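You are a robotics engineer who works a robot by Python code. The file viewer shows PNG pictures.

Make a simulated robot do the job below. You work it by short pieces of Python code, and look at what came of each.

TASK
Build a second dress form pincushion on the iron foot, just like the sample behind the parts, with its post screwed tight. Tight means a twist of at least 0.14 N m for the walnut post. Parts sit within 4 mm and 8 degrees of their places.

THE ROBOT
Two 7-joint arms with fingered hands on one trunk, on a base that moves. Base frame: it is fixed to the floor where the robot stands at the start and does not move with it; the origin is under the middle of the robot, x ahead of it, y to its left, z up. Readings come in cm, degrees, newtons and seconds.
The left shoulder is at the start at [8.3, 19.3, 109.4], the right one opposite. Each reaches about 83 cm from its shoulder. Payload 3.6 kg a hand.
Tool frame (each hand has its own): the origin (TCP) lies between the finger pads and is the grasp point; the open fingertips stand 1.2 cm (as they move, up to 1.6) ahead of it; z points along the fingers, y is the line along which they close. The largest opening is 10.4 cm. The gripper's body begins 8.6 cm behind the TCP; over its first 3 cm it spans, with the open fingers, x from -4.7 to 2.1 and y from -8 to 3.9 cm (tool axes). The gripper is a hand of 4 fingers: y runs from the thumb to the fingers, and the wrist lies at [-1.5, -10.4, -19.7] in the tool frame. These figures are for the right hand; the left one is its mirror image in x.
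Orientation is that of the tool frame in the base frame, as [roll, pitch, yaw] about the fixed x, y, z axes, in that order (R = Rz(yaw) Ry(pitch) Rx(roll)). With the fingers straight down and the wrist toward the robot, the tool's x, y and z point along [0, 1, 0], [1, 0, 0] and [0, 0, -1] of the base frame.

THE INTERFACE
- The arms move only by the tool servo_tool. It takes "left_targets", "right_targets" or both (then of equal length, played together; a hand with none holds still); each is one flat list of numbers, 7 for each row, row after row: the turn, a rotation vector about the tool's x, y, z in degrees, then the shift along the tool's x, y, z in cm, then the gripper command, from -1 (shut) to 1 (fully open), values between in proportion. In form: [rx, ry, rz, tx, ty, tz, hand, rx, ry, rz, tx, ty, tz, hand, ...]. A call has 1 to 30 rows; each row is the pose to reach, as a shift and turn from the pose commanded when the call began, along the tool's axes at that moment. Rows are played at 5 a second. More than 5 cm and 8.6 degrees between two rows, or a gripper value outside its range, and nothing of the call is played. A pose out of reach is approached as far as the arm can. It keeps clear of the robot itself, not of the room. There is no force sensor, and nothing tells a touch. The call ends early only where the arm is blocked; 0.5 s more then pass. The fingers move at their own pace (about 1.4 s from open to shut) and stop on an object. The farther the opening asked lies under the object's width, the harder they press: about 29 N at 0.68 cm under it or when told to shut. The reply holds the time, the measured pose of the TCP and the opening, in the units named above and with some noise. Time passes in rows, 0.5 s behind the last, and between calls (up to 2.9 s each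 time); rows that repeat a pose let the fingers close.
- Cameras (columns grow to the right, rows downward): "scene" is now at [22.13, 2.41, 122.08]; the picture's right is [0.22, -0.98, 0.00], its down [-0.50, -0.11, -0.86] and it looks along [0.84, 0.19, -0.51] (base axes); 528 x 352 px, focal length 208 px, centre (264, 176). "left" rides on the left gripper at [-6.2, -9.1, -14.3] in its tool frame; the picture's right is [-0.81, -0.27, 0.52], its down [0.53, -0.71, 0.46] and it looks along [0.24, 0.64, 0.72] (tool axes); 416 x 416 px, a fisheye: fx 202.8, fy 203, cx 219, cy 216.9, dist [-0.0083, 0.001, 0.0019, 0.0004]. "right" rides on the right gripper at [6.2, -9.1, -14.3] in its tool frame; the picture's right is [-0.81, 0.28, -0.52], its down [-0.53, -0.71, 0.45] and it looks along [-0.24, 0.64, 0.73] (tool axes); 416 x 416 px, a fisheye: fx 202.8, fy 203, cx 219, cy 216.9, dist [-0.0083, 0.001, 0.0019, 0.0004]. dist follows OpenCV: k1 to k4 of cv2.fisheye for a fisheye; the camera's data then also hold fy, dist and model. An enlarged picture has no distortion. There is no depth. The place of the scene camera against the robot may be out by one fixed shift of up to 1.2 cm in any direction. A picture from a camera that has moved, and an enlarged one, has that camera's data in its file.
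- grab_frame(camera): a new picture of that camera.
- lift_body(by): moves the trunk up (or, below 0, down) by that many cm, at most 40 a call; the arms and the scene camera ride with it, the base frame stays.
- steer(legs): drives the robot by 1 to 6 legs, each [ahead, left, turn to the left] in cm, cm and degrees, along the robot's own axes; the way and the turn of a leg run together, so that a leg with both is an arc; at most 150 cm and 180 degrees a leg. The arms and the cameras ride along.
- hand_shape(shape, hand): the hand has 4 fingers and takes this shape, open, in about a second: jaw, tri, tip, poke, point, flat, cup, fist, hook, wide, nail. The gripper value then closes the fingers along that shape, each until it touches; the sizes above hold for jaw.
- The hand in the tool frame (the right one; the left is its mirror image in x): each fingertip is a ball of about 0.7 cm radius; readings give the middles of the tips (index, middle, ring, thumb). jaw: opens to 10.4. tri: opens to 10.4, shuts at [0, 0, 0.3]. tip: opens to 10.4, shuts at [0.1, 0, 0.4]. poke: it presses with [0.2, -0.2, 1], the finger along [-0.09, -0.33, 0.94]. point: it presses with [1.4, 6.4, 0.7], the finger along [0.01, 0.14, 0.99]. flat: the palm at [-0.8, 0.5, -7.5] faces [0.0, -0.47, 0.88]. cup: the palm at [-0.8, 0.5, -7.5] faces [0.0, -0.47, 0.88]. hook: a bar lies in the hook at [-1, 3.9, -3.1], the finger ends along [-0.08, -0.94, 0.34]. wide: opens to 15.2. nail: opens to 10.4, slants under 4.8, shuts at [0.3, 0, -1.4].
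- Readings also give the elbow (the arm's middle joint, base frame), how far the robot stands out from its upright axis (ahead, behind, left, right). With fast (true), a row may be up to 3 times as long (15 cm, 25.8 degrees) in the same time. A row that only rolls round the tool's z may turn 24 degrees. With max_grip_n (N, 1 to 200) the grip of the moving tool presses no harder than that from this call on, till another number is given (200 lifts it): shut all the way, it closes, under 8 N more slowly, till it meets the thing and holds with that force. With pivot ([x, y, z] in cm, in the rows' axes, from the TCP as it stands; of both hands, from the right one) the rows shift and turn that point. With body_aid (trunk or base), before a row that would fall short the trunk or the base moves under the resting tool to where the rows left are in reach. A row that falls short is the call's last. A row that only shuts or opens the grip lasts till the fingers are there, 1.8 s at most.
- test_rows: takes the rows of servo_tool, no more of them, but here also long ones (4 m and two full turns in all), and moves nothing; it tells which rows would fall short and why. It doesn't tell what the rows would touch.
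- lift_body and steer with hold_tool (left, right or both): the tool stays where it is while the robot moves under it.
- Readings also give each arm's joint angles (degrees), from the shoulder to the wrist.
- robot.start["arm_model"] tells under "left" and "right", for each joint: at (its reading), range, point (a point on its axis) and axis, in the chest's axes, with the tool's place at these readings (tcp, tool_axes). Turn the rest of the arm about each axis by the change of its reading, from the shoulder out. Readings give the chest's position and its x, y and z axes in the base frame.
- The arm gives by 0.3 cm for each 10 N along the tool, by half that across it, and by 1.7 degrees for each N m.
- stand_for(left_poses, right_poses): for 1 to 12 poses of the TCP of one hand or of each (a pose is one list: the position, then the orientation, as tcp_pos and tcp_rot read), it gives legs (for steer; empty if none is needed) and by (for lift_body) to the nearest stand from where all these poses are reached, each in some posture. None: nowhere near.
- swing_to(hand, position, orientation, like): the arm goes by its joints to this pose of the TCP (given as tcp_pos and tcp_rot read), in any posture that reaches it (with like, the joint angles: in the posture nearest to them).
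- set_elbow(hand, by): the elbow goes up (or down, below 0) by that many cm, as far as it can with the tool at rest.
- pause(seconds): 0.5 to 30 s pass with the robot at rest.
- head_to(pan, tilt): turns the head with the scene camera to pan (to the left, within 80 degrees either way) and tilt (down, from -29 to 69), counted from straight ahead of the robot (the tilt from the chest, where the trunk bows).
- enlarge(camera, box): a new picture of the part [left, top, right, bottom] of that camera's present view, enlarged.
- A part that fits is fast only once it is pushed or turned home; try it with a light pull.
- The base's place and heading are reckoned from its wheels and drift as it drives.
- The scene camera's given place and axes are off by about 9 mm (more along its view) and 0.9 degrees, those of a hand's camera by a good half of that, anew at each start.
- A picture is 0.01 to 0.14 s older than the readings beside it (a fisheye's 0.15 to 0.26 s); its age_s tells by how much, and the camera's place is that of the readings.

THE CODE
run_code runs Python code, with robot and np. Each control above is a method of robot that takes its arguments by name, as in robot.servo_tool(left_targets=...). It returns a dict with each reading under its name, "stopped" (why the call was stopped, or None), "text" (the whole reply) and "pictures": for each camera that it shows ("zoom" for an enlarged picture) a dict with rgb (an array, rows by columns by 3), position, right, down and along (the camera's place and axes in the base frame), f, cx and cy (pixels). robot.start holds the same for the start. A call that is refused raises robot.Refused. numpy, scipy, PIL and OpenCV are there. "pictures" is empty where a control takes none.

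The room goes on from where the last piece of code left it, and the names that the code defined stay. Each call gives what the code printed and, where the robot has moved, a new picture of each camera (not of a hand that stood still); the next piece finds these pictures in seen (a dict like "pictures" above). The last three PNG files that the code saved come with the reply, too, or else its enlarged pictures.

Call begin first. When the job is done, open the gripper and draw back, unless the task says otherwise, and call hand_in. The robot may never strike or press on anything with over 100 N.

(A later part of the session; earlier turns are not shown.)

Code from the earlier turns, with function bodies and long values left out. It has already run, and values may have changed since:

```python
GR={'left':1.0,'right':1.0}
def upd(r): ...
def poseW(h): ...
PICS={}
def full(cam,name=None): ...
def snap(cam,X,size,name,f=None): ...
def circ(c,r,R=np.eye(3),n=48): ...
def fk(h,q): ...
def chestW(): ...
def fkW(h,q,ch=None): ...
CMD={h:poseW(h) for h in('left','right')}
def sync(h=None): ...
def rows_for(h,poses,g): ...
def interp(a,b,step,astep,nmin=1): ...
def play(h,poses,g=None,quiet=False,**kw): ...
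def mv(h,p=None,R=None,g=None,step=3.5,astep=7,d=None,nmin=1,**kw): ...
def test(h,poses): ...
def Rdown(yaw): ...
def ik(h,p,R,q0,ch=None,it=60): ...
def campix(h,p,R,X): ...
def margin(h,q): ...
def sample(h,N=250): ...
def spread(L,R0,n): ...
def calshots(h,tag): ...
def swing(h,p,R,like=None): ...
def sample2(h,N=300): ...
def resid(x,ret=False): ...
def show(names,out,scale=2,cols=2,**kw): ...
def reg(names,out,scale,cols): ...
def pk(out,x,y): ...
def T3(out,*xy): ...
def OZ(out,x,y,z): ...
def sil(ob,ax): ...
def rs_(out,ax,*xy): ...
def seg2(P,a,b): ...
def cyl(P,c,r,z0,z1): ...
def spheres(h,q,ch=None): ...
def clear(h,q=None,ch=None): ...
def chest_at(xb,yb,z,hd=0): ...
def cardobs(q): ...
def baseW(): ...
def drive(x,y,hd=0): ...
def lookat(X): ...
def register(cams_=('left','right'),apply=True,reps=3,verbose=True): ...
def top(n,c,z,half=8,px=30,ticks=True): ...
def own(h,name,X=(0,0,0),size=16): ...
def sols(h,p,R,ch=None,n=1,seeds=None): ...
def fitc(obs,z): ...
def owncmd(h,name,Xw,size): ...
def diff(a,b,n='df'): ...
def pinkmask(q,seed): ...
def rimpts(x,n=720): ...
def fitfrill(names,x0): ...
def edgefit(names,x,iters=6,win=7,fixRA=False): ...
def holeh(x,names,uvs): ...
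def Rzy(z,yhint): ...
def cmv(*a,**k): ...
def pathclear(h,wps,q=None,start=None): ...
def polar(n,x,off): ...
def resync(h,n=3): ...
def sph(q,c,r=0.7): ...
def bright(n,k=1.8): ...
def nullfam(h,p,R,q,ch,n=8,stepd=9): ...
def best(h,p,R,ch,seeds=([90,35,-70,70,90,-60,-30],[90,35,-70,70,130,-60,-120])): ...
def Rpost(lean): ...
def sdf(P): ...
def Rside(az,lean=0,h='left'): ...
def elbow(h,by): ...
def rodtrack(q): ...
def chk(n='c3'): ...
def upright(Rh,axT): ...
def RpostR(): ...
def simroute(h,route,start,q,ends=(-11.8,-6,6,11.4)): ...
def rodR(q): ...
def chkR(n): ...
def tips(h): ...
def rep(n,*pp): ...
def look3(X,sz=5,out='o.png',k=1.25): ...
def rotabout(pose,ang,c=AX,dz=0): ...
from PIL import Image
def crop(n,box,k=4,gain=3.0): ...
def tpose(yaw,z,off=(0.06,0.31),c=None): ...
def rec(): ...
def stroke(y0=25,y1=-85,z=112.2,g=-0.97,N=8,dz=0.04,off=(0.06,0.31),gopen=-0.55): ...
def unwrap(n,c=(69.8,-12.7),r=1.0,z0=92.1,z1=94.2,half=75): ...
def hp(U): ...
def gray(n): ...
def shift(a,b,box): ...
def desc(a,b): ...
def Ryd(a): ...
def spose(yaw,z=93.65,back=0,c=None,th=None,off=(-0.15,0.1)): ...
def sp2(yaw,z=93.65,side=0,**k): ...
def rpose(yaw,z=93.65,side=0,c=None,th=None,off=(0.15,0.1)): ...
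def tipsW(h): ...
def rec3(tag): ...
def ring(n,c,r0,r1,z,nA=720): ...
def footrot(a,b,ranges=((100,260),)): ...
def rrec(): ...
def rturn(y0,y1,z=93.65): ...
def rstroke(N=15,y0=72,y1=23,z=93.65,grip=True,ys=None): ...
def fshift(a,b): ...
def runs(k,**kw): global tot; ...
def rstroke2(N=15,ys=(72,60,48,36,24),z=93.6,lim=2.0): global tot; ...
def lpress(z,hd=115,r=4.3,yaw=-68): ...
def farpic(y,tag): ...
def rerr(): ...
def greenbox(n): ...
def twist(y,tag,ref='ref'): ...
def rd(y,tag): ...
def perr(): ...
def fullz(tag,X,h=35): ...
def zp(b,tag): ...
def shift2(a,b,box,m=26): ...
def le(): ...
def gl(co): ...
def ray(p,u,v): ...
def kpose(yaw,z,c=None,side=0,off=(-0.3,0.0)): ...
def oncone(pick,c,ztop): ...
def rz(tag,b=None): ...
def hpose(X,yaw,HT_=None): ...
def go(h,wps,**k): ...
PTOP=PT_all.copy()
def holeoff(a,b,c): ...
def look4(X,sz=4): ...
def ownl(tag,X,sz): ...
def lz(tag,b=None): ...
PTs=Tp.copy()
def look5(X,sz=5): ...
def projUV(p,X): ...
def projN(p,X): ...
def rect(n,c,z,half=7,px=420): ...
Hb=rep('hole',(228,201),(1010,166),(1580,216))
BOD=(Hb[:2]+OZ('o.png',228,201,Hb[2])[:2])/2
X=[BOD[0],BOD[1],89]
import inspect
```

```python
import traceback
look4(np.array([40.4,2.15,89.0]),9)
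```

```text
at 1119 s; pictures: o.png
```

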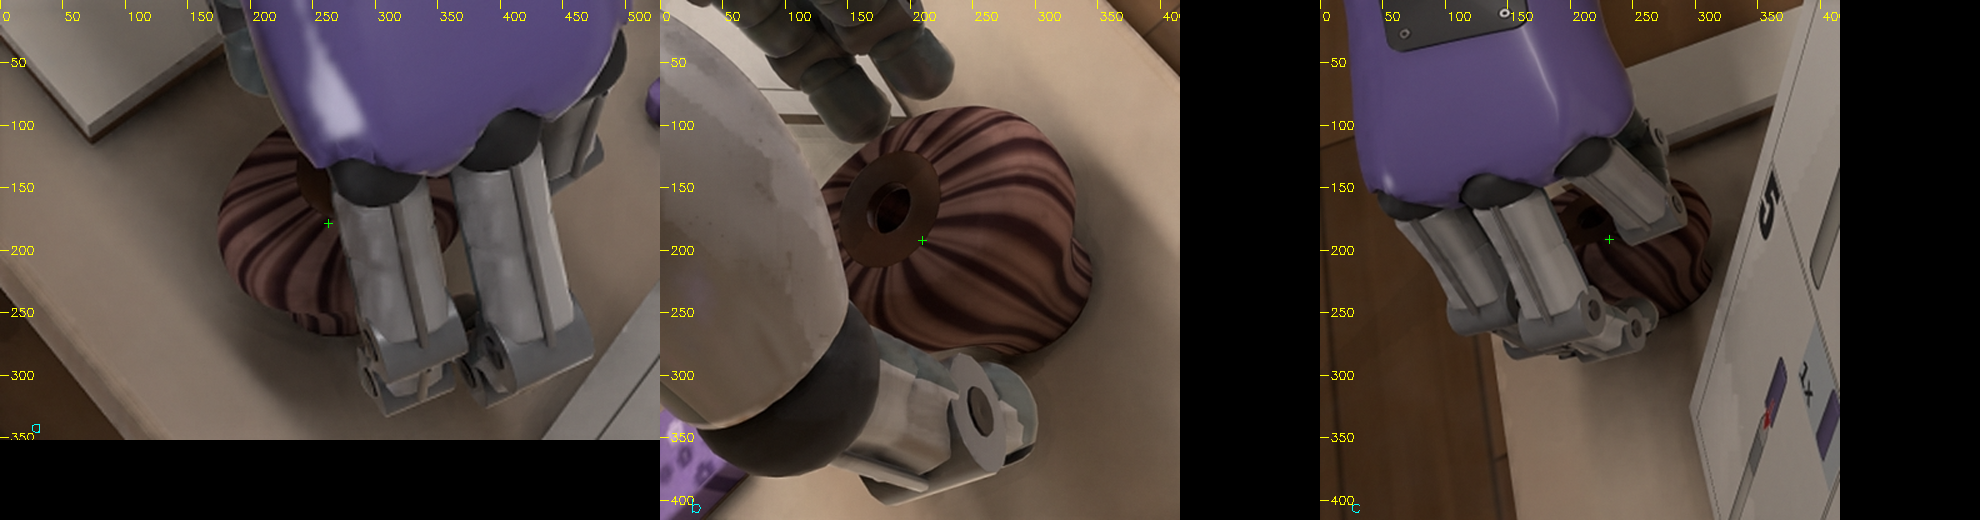

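```python
lz('b0')
mv('left',g=-1,nmin=10,max_grip_n=5)
upd(robot.pause(seconds=0.5))
lz('b1'); print(tips('left'))
snap('right',np.array([40.4,2.15,89.0]),9,'c');snap('scene',np.array([40.4,2.15,89.0]),9,'a')
show(['b0','b1','a','c'],'o.png',1.25,2)
```

```text
left at [40.32  2.26 89.31] [180.    -0.3  -11.94] err [-0.1   0.12  0.11] [-0.06 -0.29  0.06] w 3.2 q [72.7, 80.3, -98.9, 123.2, 103.6, -44.3, -77.6]
left tips [[-0.87, 2.08, 0.39], [0.89, 2.03, 0.33], [-0.02, -2.61, 0.23]] w 3.2 circ [-0.05 -0.19] 2.42
None
at 1122 s; pictures: scene, left, o.png
```

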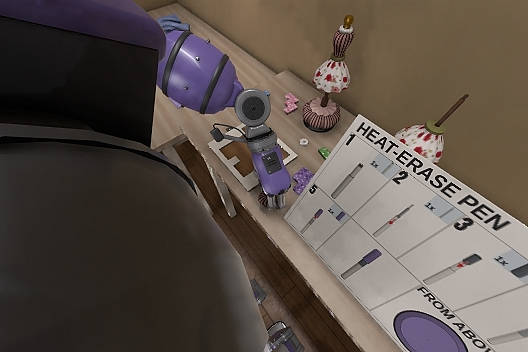

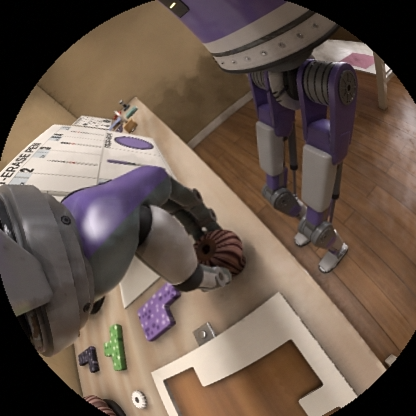

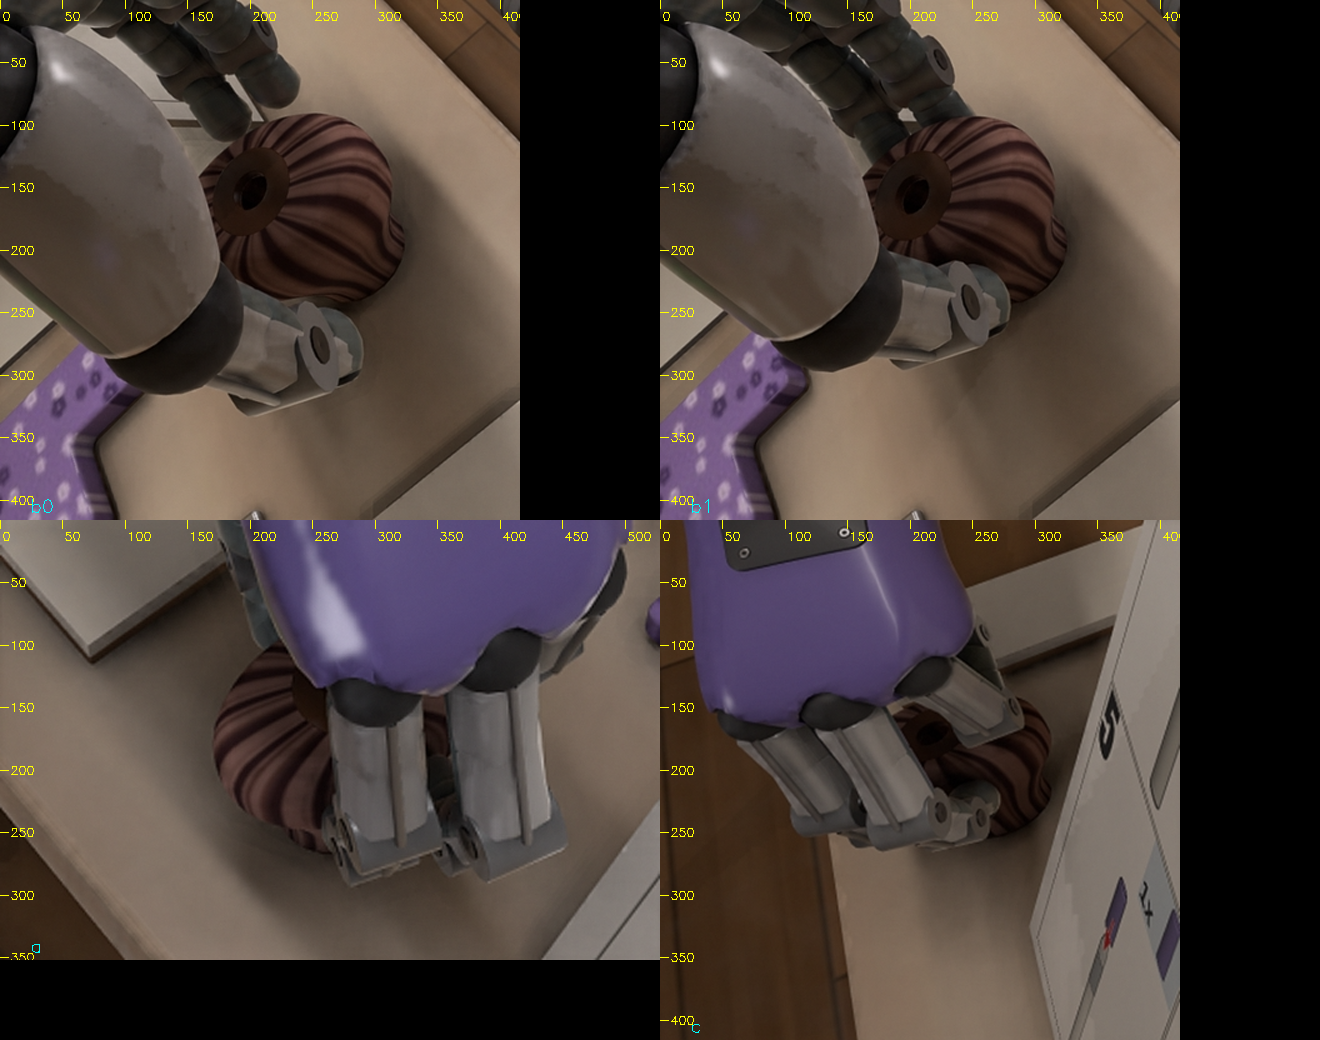

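```python
mv('left',d=(0,0,1.5),step=0.5)
upd(robot.pause(seconds=0.8))
lz('b2'); print(tips('left'))
snap('right',np.array([40.4,2.15,89.5]),9,'c');snap('scene',np.array([40.4,2.15,89.5]),9,'a')
show(['b1','b2','a','c'],'o.png',1.25,2)
```

```text
left at [40.38  2.24 90.86] [180.    -0.3  -11.94] err [-0.04  0.11  0.16] [-0.06 -0.29  0.06] w 3.2 q [73.8, 81.8, -97.6, 125.1, 104.1, -46.2, -76.5]
left tips [[-0.87, 2.08, 0.39], [0.89, 2.03, 0.33], [-0.02, -2.61, 0.23]] w 3.2 circ [-0.05 -0.19] 2.42
None
at 1124 s; pictures: scene, left, o.png
```

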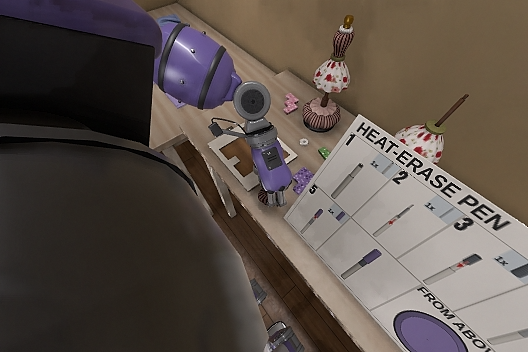

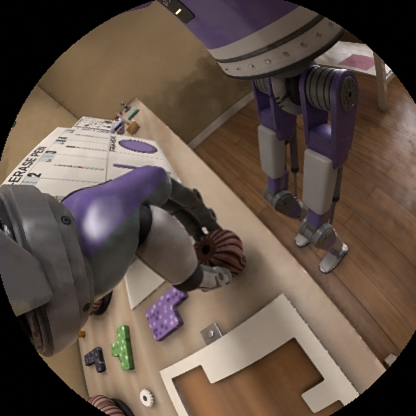

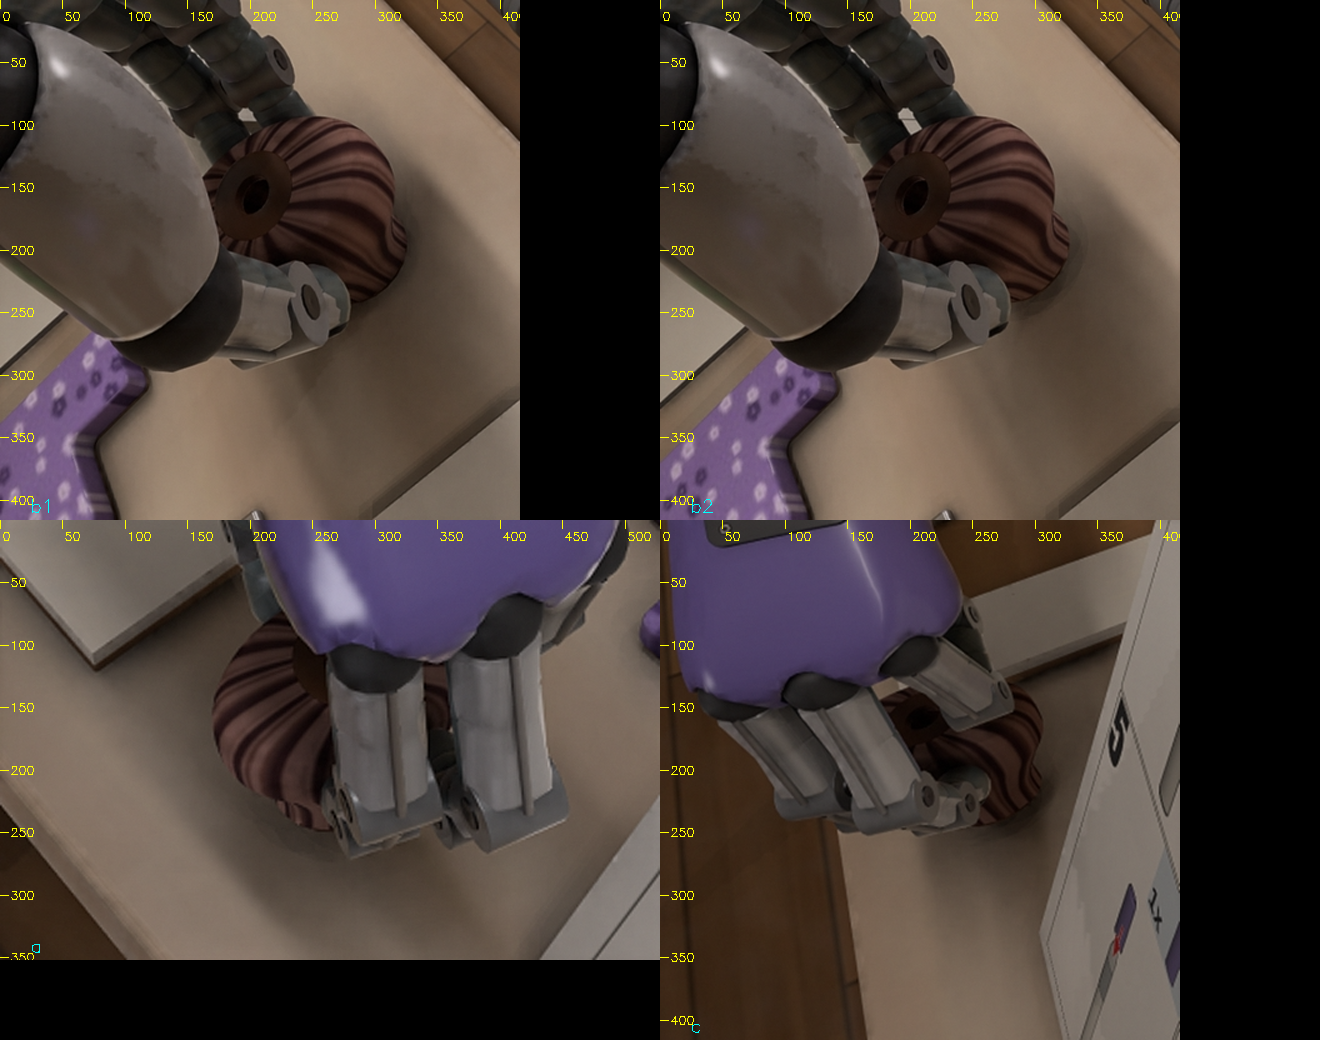

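```python
R0=Rdown(-102);R1=Rdown(-93)
wp=[((42,4,95),R0),((47,6,101),R0),((54,7,116),R0),((60,2,122),R1),((69.2,-13.2,122),R1),((69.2,-13.2,111.4),R1)]
wp=[(np.array(p,float),R) for p,R in wp]
pl=[];a=CMD['left']
for b in wp: pl+=interp(a,b,6,15);a=b
print(test('left',pl))
```

```text
every row is in reach
left fingertips at the last pose, as now bent (base frame): [[119.8, -2.8, 111.2], [121.3, -1.7, 111.2], [121.1, 1.3, 118.1], [117.8, 1.6, 111.3]]
at 1124 s; pictures: scene
```

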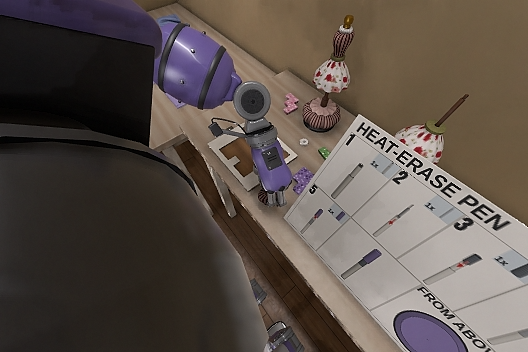

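```python
print(pathclear('left',wp))
go('left',wp[:1],step=1.5)
upd(robot.pause(seconds=2))
lz('b3'); tips('left')
X=poseW('left')[0]+[0,0,-1.5]
snap('right',X,10,'c');snap('scene',X,10,'a')
show(['b1','b3','a','c'],'o.png',1.25,2)
```

```text
((4.5, 'hand', 'card', 19), 19)
left at [42.09  4.09 95.2 ] [180.    -0.3  -11.94] err [0.09 0.09 0.2 ] [-0.06 -0.29  0.06] w 3.2 q [77.8, 85.5, -92.5, 125.3, 110.4, -54.2, -78.0] clear (5.5, 'hand', 'card')
left tips [[-0.87, 2.08, 0.39], [0.89, 2.03, 0.33], [-0.02, -2.61, 0.23]] w 3.2 circ [-0.05 -0.19] 2.42
at 1128 s; pictures: scene, left, o.png
```

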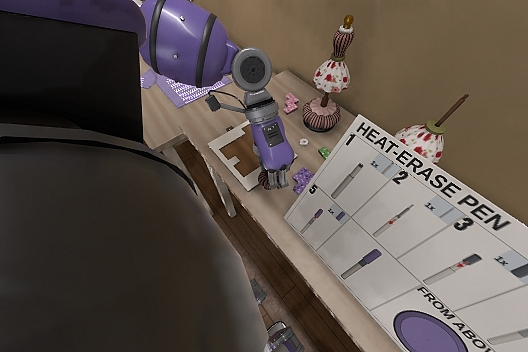

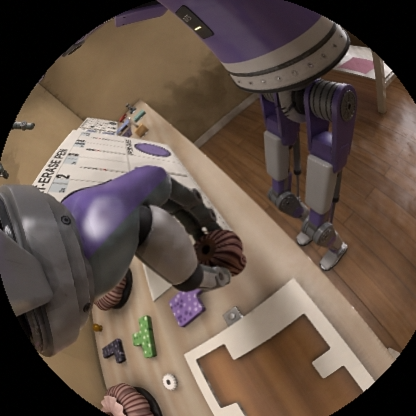

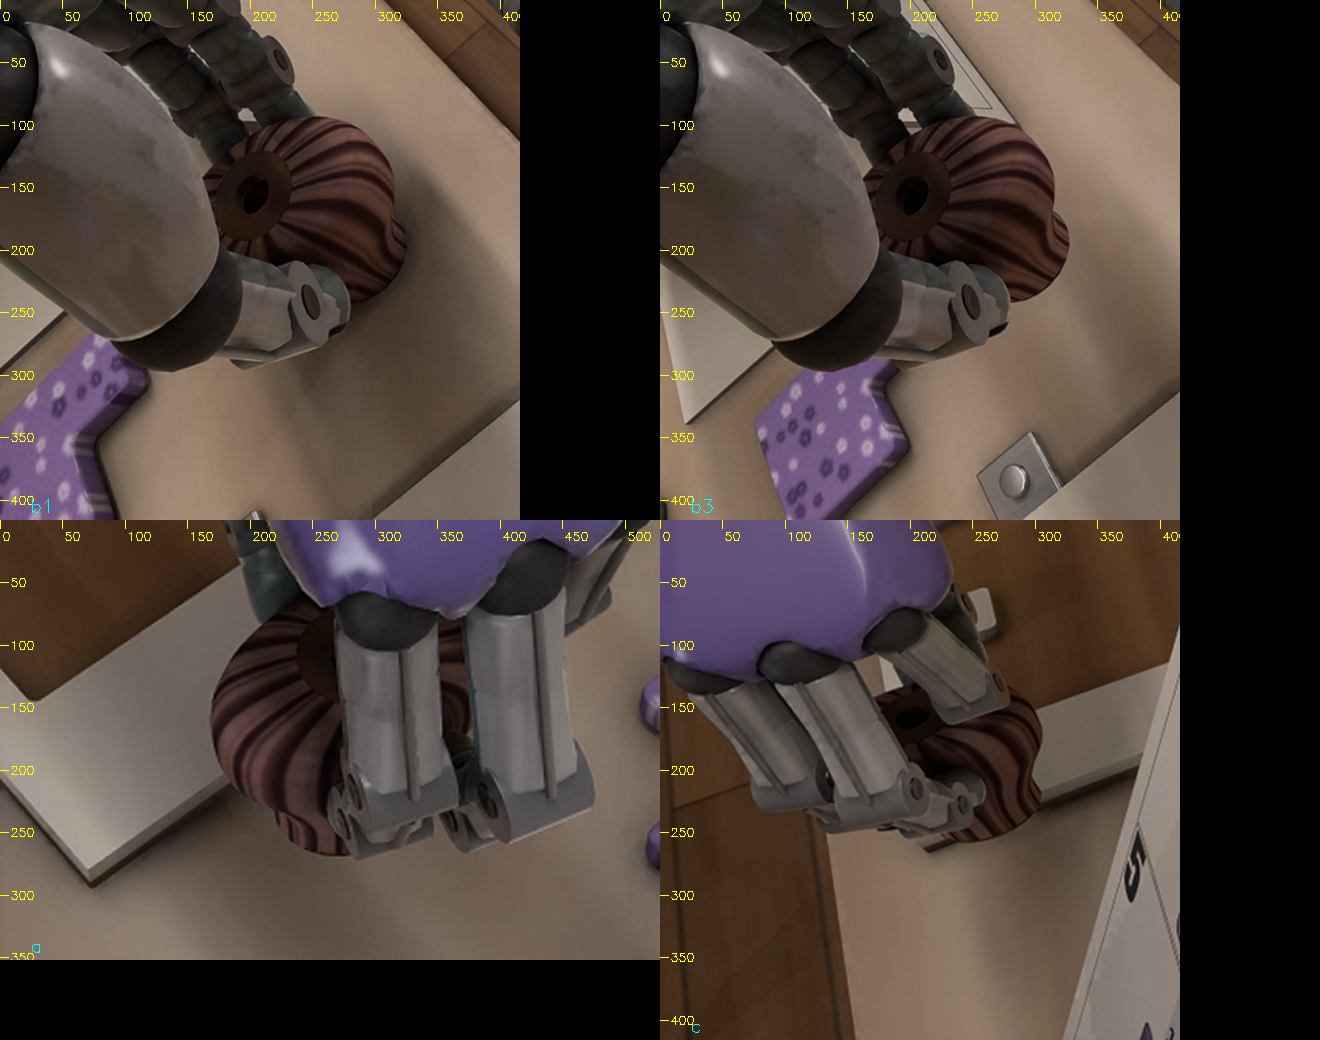

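```python
go('left',wp[1:4],step=2.0)
lookat([69,-13,110])
go('right',[(np.array([70,-28,114.]),Rdown(40)@Ryd(27))])
lz('b4'); tips('left')
X=poseW('left')[0]+[0,0,-1.5]
snap('right',X,10,'c');snap('scene',X,10,'a')
show(['b1','b4','a','c'],'o.png',1.25,2)
```

```text
left at [ 47.06   6.01 101.28] [179.9   -0.3  -11.94] err [0.06 0.01 0.28] [-0.16 -0.27  0.06] w 3.19 q [84.3, 83.4, -84.5, 118.0, 118.4, -67.2, -77.7] clear (6.0, 'hand', 'card')
left at [ 54.06   7.13 116.04] [180.    -0.3  -11.94] err [0.06 0.13 0.04] [-0.06 -0.29  0.06] w 3.19 q [104.8, 72.9, -77.8, 101.9, 128.1, -89.9, -68.5] clear (11.5, 'hand', 'card')
left at [ 59.98   2.15 122.23] [179.7    0.    -3.14] err [-0.02  0.15  0.23] [-0.3   0.02 -0.14] w 3.19 q [110.7, 59.5, -75.0, 91.2, 125.8, -90.0, -54.2] clear (16.0, 'hand', 'card')
right at [ 70.15 -27.88 114.28] [-179.8   -27.3   130.06] err [0.15 0.12 0.28] [0.12 0.33 0.15] w 10.36 q [116.9, 41.7, -106.3, 81.7, 131.7, -49.2, -5.9] clear (7.7, 'hand', 'wall')
left tips [[-0.87, 2.08, 0.39], [0.89, 2.03, 0.33], [-0.02, -2.61, 0.23]] w 3.19 circ [-0.05 -0.19] 2.42
at 1138 s; pictures: scene, right, left, o.png
```

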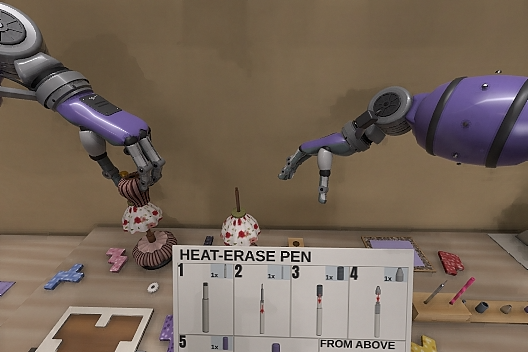

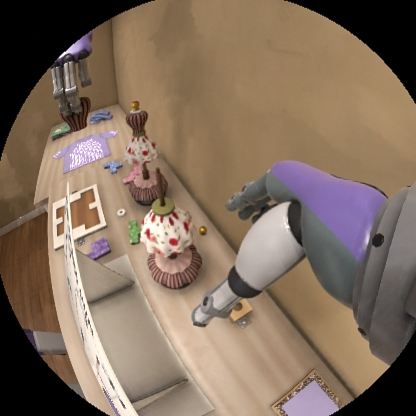

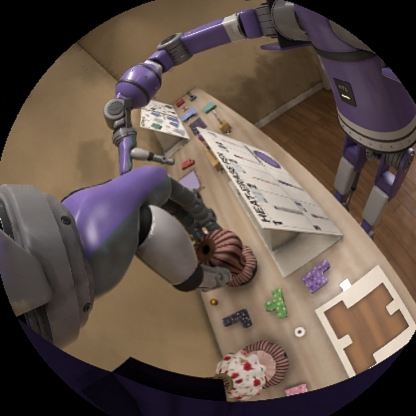

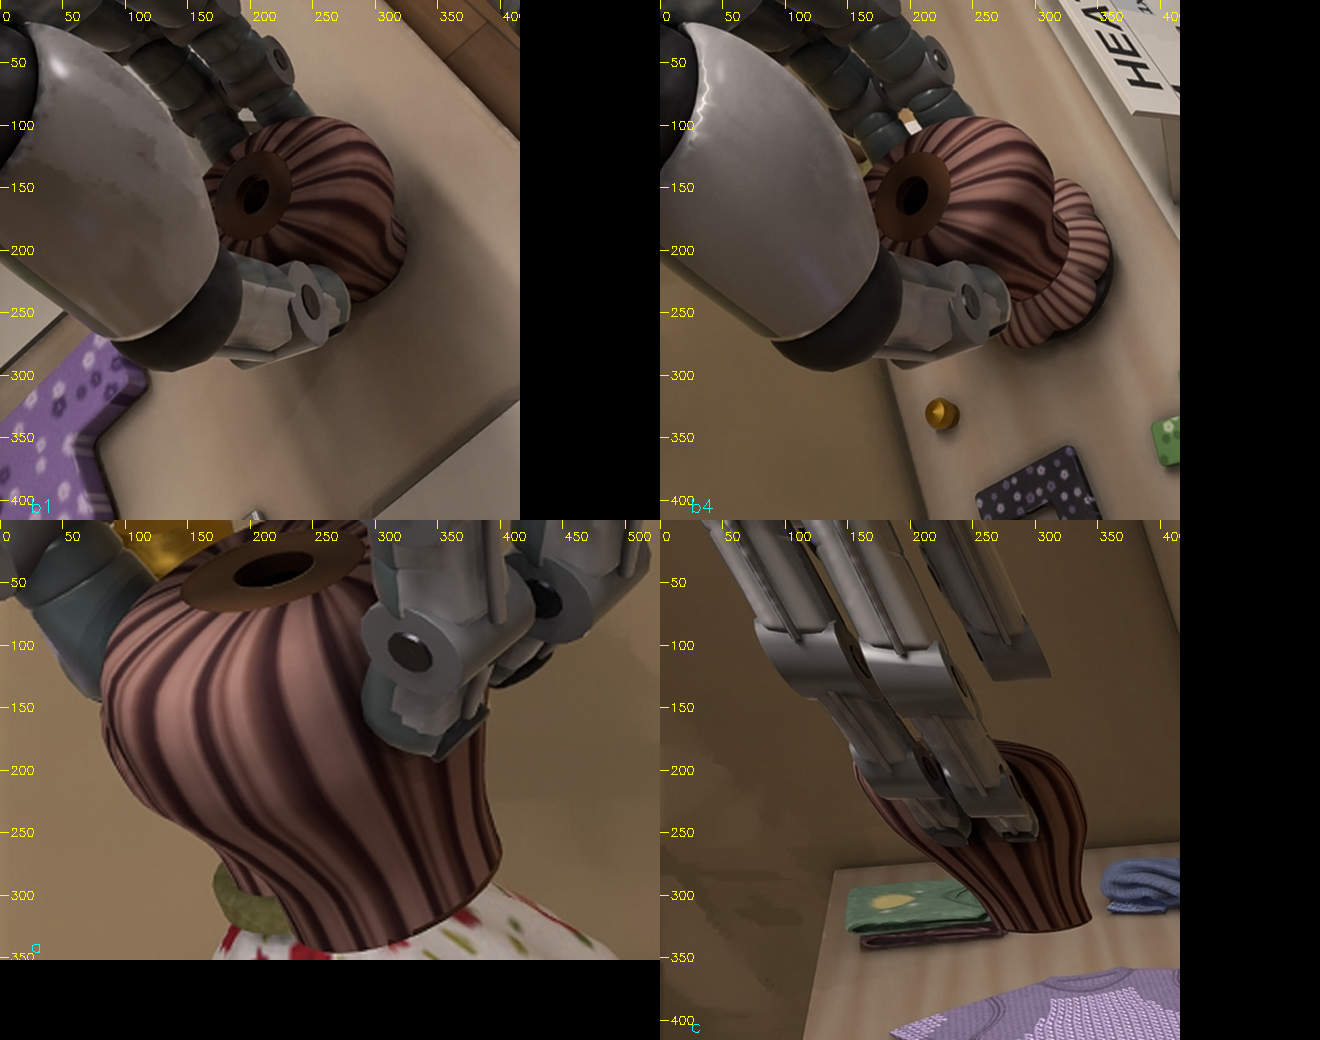

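```python
go('left',[(np.array([69.1,-13.2,121.5]),R1)],step=2.0)
upd(robot.pause(seconds=0.6))
X=np.array([69.2,-13.2,118.0])
snap('scene',X,16,'a');snap('right',X,12,'c');lz('b5')
show(['a','c'],'o.png',2,2,marks=[PTOP])
print(PTOP,PTs)
```

```text
left at [ 69.07 -13.28 121.7 ] [-179.9     0.1    -3.14] err [-0.03 -0.08  0.2 ] [ 0.11  0.09 -0.14] w 3.19 q [111.5, 29.8, -78.8, 68.0, 120.1, -83.8, -51.2] clear (9.1, 'wrist', 'wall')
[ 69.23 -13.21 114.45] [ 69.22 -13.22 114.56]
at 1142 s; pictures: scene, left
```

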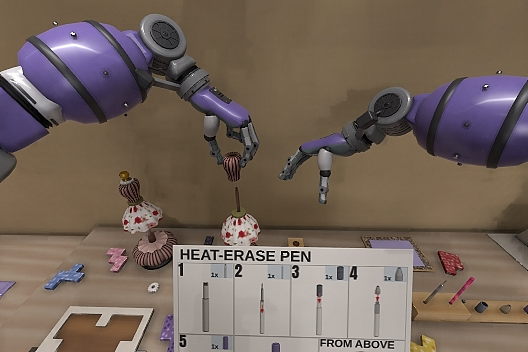

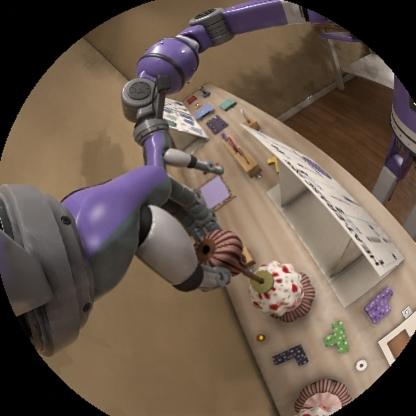

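View o.png

```text
The path o.png is not an absolute path, it should start with `/`. Maybe you meant /o.png?
```

```python
import os;print(os.getcwd(), os.path.getsize('o.png'))
show(['a','c'],'o.png',1.6,2,marks=[PTOP])
```

```text
/workdir/runs/start0 1158616
at 1142 s; pictures: o.png
```

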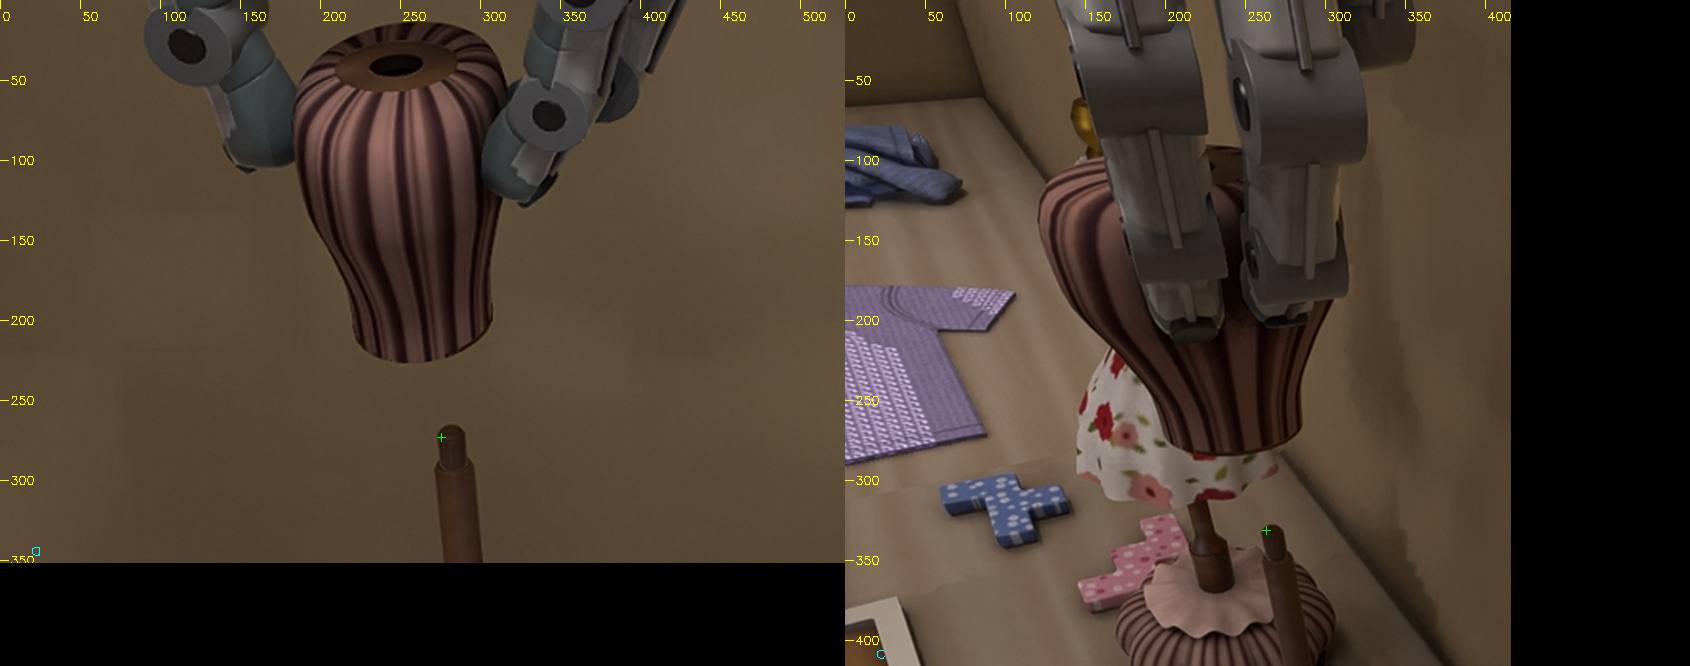

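```python
tipP=rep('tip',(451,431),(1273,529))
sh=rep('shoulder',(454,468),(1278,560))
bot=rep('bottom',(423,325),(1233,425))
ht=OZ('o.png',396,65,bot[2]+5.4);print('top hole from scene',ht)
snap('scene',np.array([69.2,-13.2,118.5]),16,'a');snap('right',np.array([69.2,-13.2,118.5]),12,'c')
```

```text
tip [ 69.35 -13.4  114.54] [0.02 0.02]
shoulder [ 69.34 -13.4  113.62] [0. 0.]
bottom [ 68.96 -13.13 117.3 ] [0.05 0.05]
top hole from scene [ 68.98 -13.13 122.7 ]
at 1142 s; pictures: 2750_zoom.png, 2752_zoom.png
```

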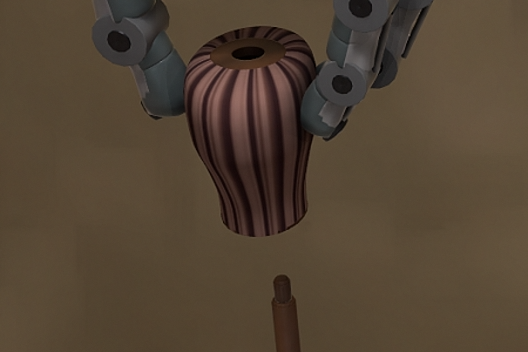

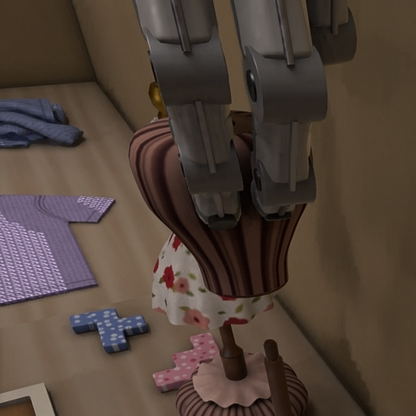

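```python
p0=poseW('left')[0].copy(); OFFB=bot-p0
mv('left',d=(0.39,-0.27,-2.0),step=0.6)
upd(robot.pause(seconds=0.6))
b=poseW('left')[0]+OFFB;print(b)
X=np.array([69.35,-13.4,117.0])
snap('scene',X,14,'a');snap('right',X,10,'c')
show(['a','c'],'o.png',1.6,2,marks=[b,tipP],curves=[circ(b,1.45),circ(b+[0,0,5.4],0.5)])
```

```text
left at [ 69.4  -13.44 119.55] [-179.9     0.1    -3.14] err [-0.09  0.03  0.05] [ 0.11  0.09 -0.14] w 3.19 q [109.4, 29.5, -78.9, 68.1, 118.9, -82.2, -52.1]
[ 69.27 -13.31 115.18]
at 1144 s; pictures: scene, left, o.png
```

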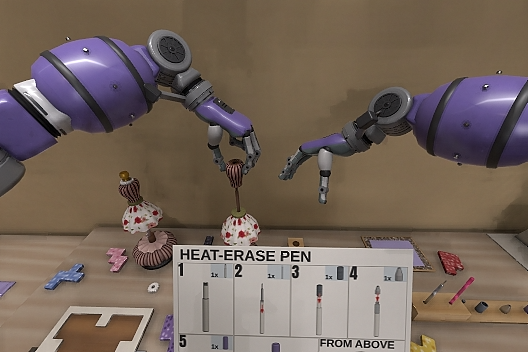

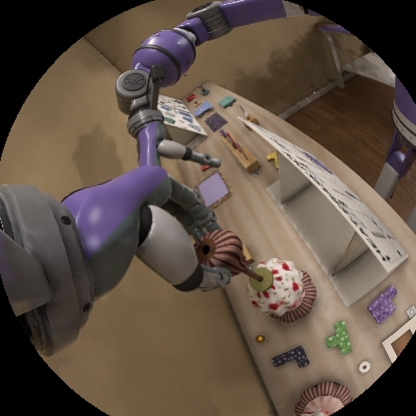

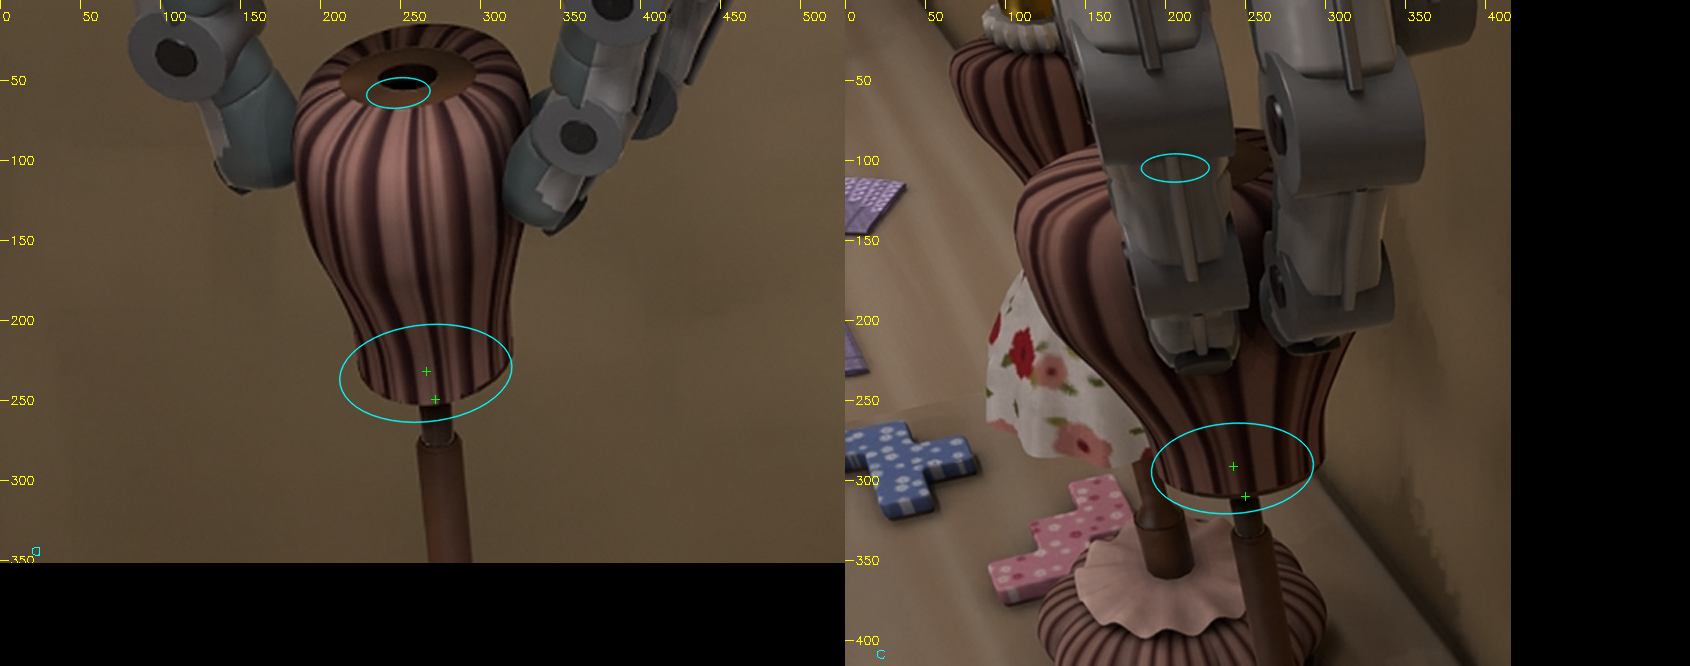

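```python
sh=rep('shoulder',(438,442),(1250,536))
bot=rep('bottom',(435,368),(1245,464))
ht=OZ('o.png',407,76,bot[2]+5.4);print('top hole from scene',ht)
def ell(c,a,b,yaw):
    t=np.linspace(0,2*np.pi,60);cy,sy=np.cos(np.radians(yaw)),np.sin(np.radians(yaw))
    x=a*np.cos(t);y=b*np.sin(t)
    return np.stack([c[0]+cy*x-sy*y,c[1]+sy*x+cy*y,c[2]+0*t],1)
show(['a','c'],'o.png',1.6,2,marks=[bot,sh,sh*[1,1,0]+[0,0,bot[2]]],curves=[ell(bot,1.45,1.28,-3),circ(bot+[0,0,5.4],0.5),circ(bot+[0,0,5.4],1.1)])
```

```text
shoulder [ 69.32 -13.39 113.65] [0.02 0.02]
bottom [ 69.45 -13.42 115.18] [0.05 0.05]
top hole from scene [ 69.81 -13.37 120.58]
at 1144 s; pictures: o.png
```

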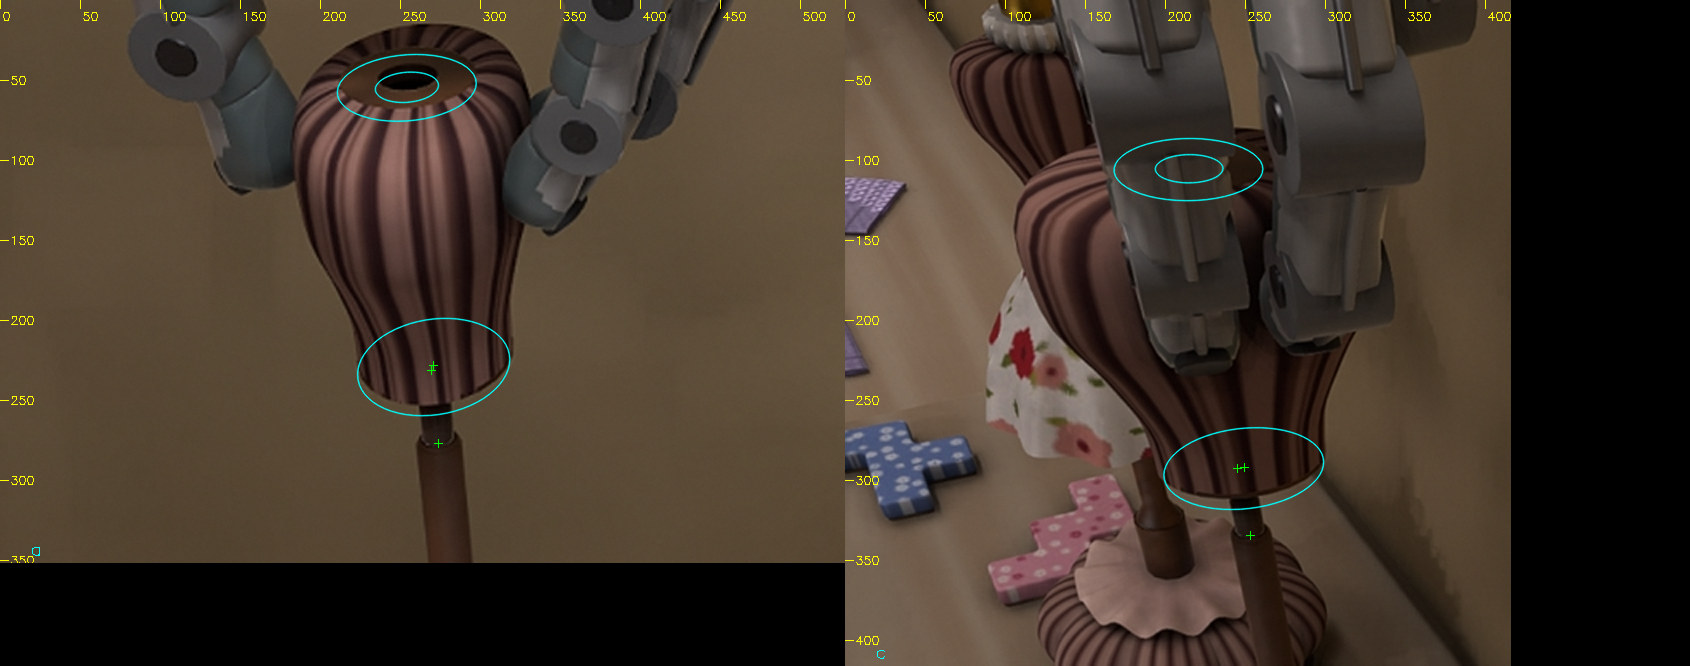

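```python
mv('left',d=(-0.12,0.02,-0.3),step=0.3,quiet=True)
mv('left',d=(0,0,-1.0),step=0.25)
upd(robot.pause(seconds=0.6))
X=np.array([69.35,-13.4,116.0])
snap('scene',X,14,'a');snap('right',X,10,'c');lz('b6')
show(['a','c'],'o.png',1.6,2,marks=[sh,sh+[0,0,-2],sh+[0,0,0.5]])
show(['b4','b6'],'p.png',1.25,2)
```

```text
left at [ 69.35 -13.32 118.39] [-179.9     0.1    -3.14] err [-0.02  0.13  0.19] [ 0.11  0.09 -0.14] w 3.19 q [108.5, 30.4, -80.5, 69.6, 119.3, -80.2, -52.7]
at 1146 s; pictures: scene, left, o.png, p.png
```

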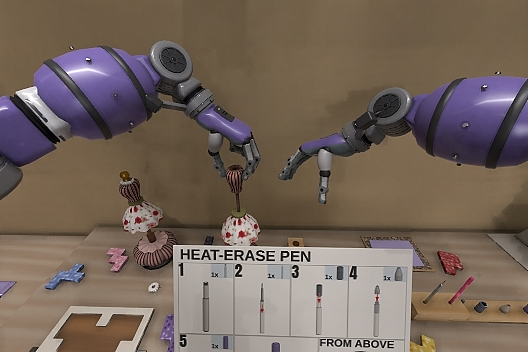

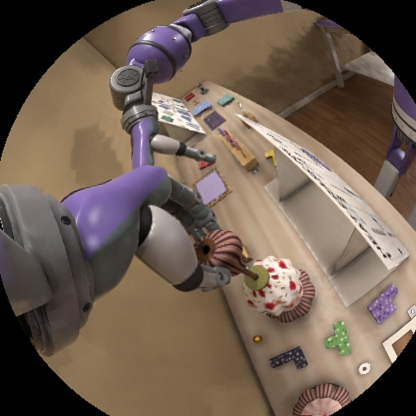

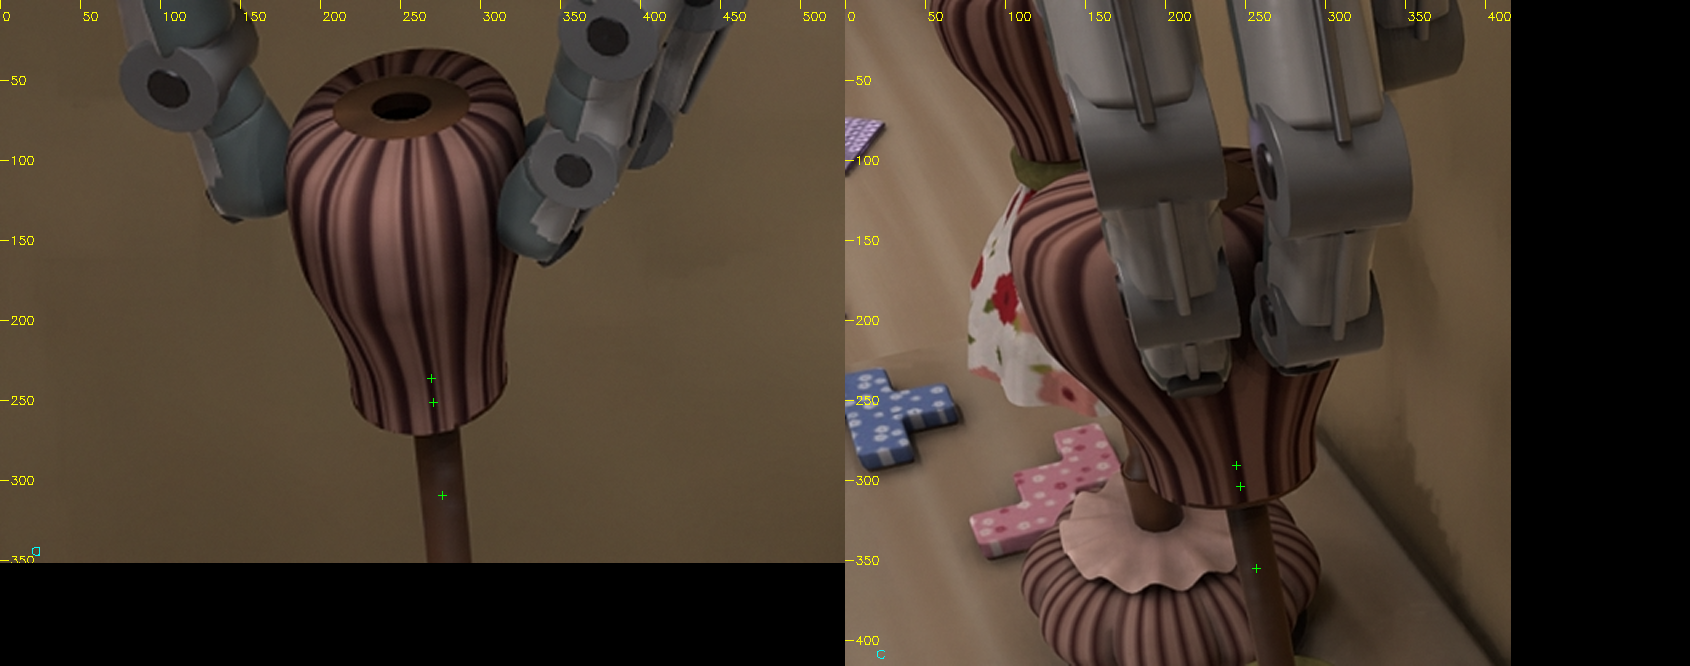

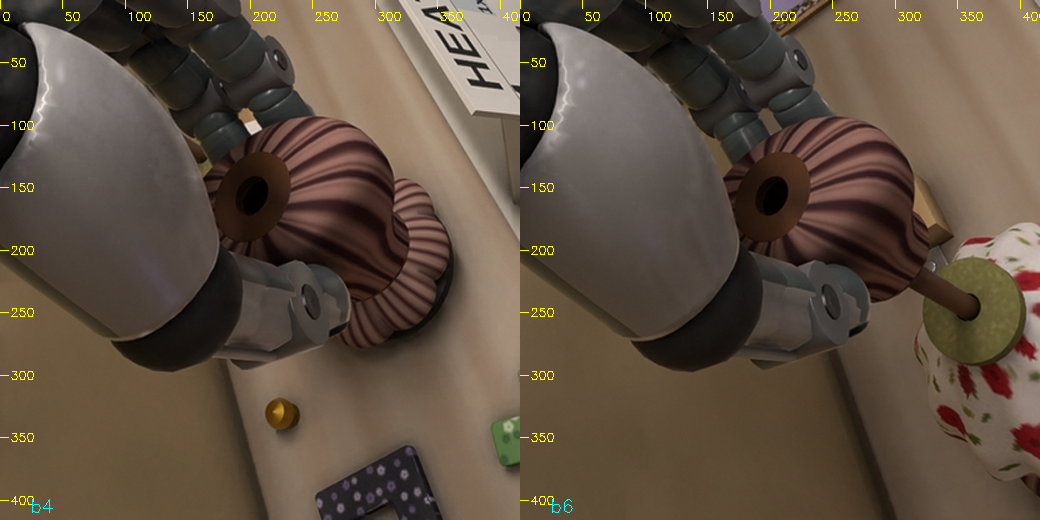

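```python
mv('left',d=(0.0,-0.05,-1.2),step=0.25)
upd(robot.pause(seconds=0.6))
X=np.array([69.35,-13.4,114.5])
snap('scene',X,14,'a');snap('right',X,10,'c');lz('b7')
show(['a','c'],'o.png',1.6,2,marks=[sh,sh+[0,0,-3],sh+[0,0,-0.7]])
show(['b4','b7'],'p.png',1.25,2)
```

```text
left at [ 69.23 -13.46 117.27] [-179.9     0.1    -3.14] err [-0.14  0.04  0.27] [ 0.11  0.09 -0.14] w 3.19 q [107.2, 30.7, -80.6, 70.3, 118.6, -79.2, -52.9]
at 1148 s; pictures: scene, left, o.png, p.png
```

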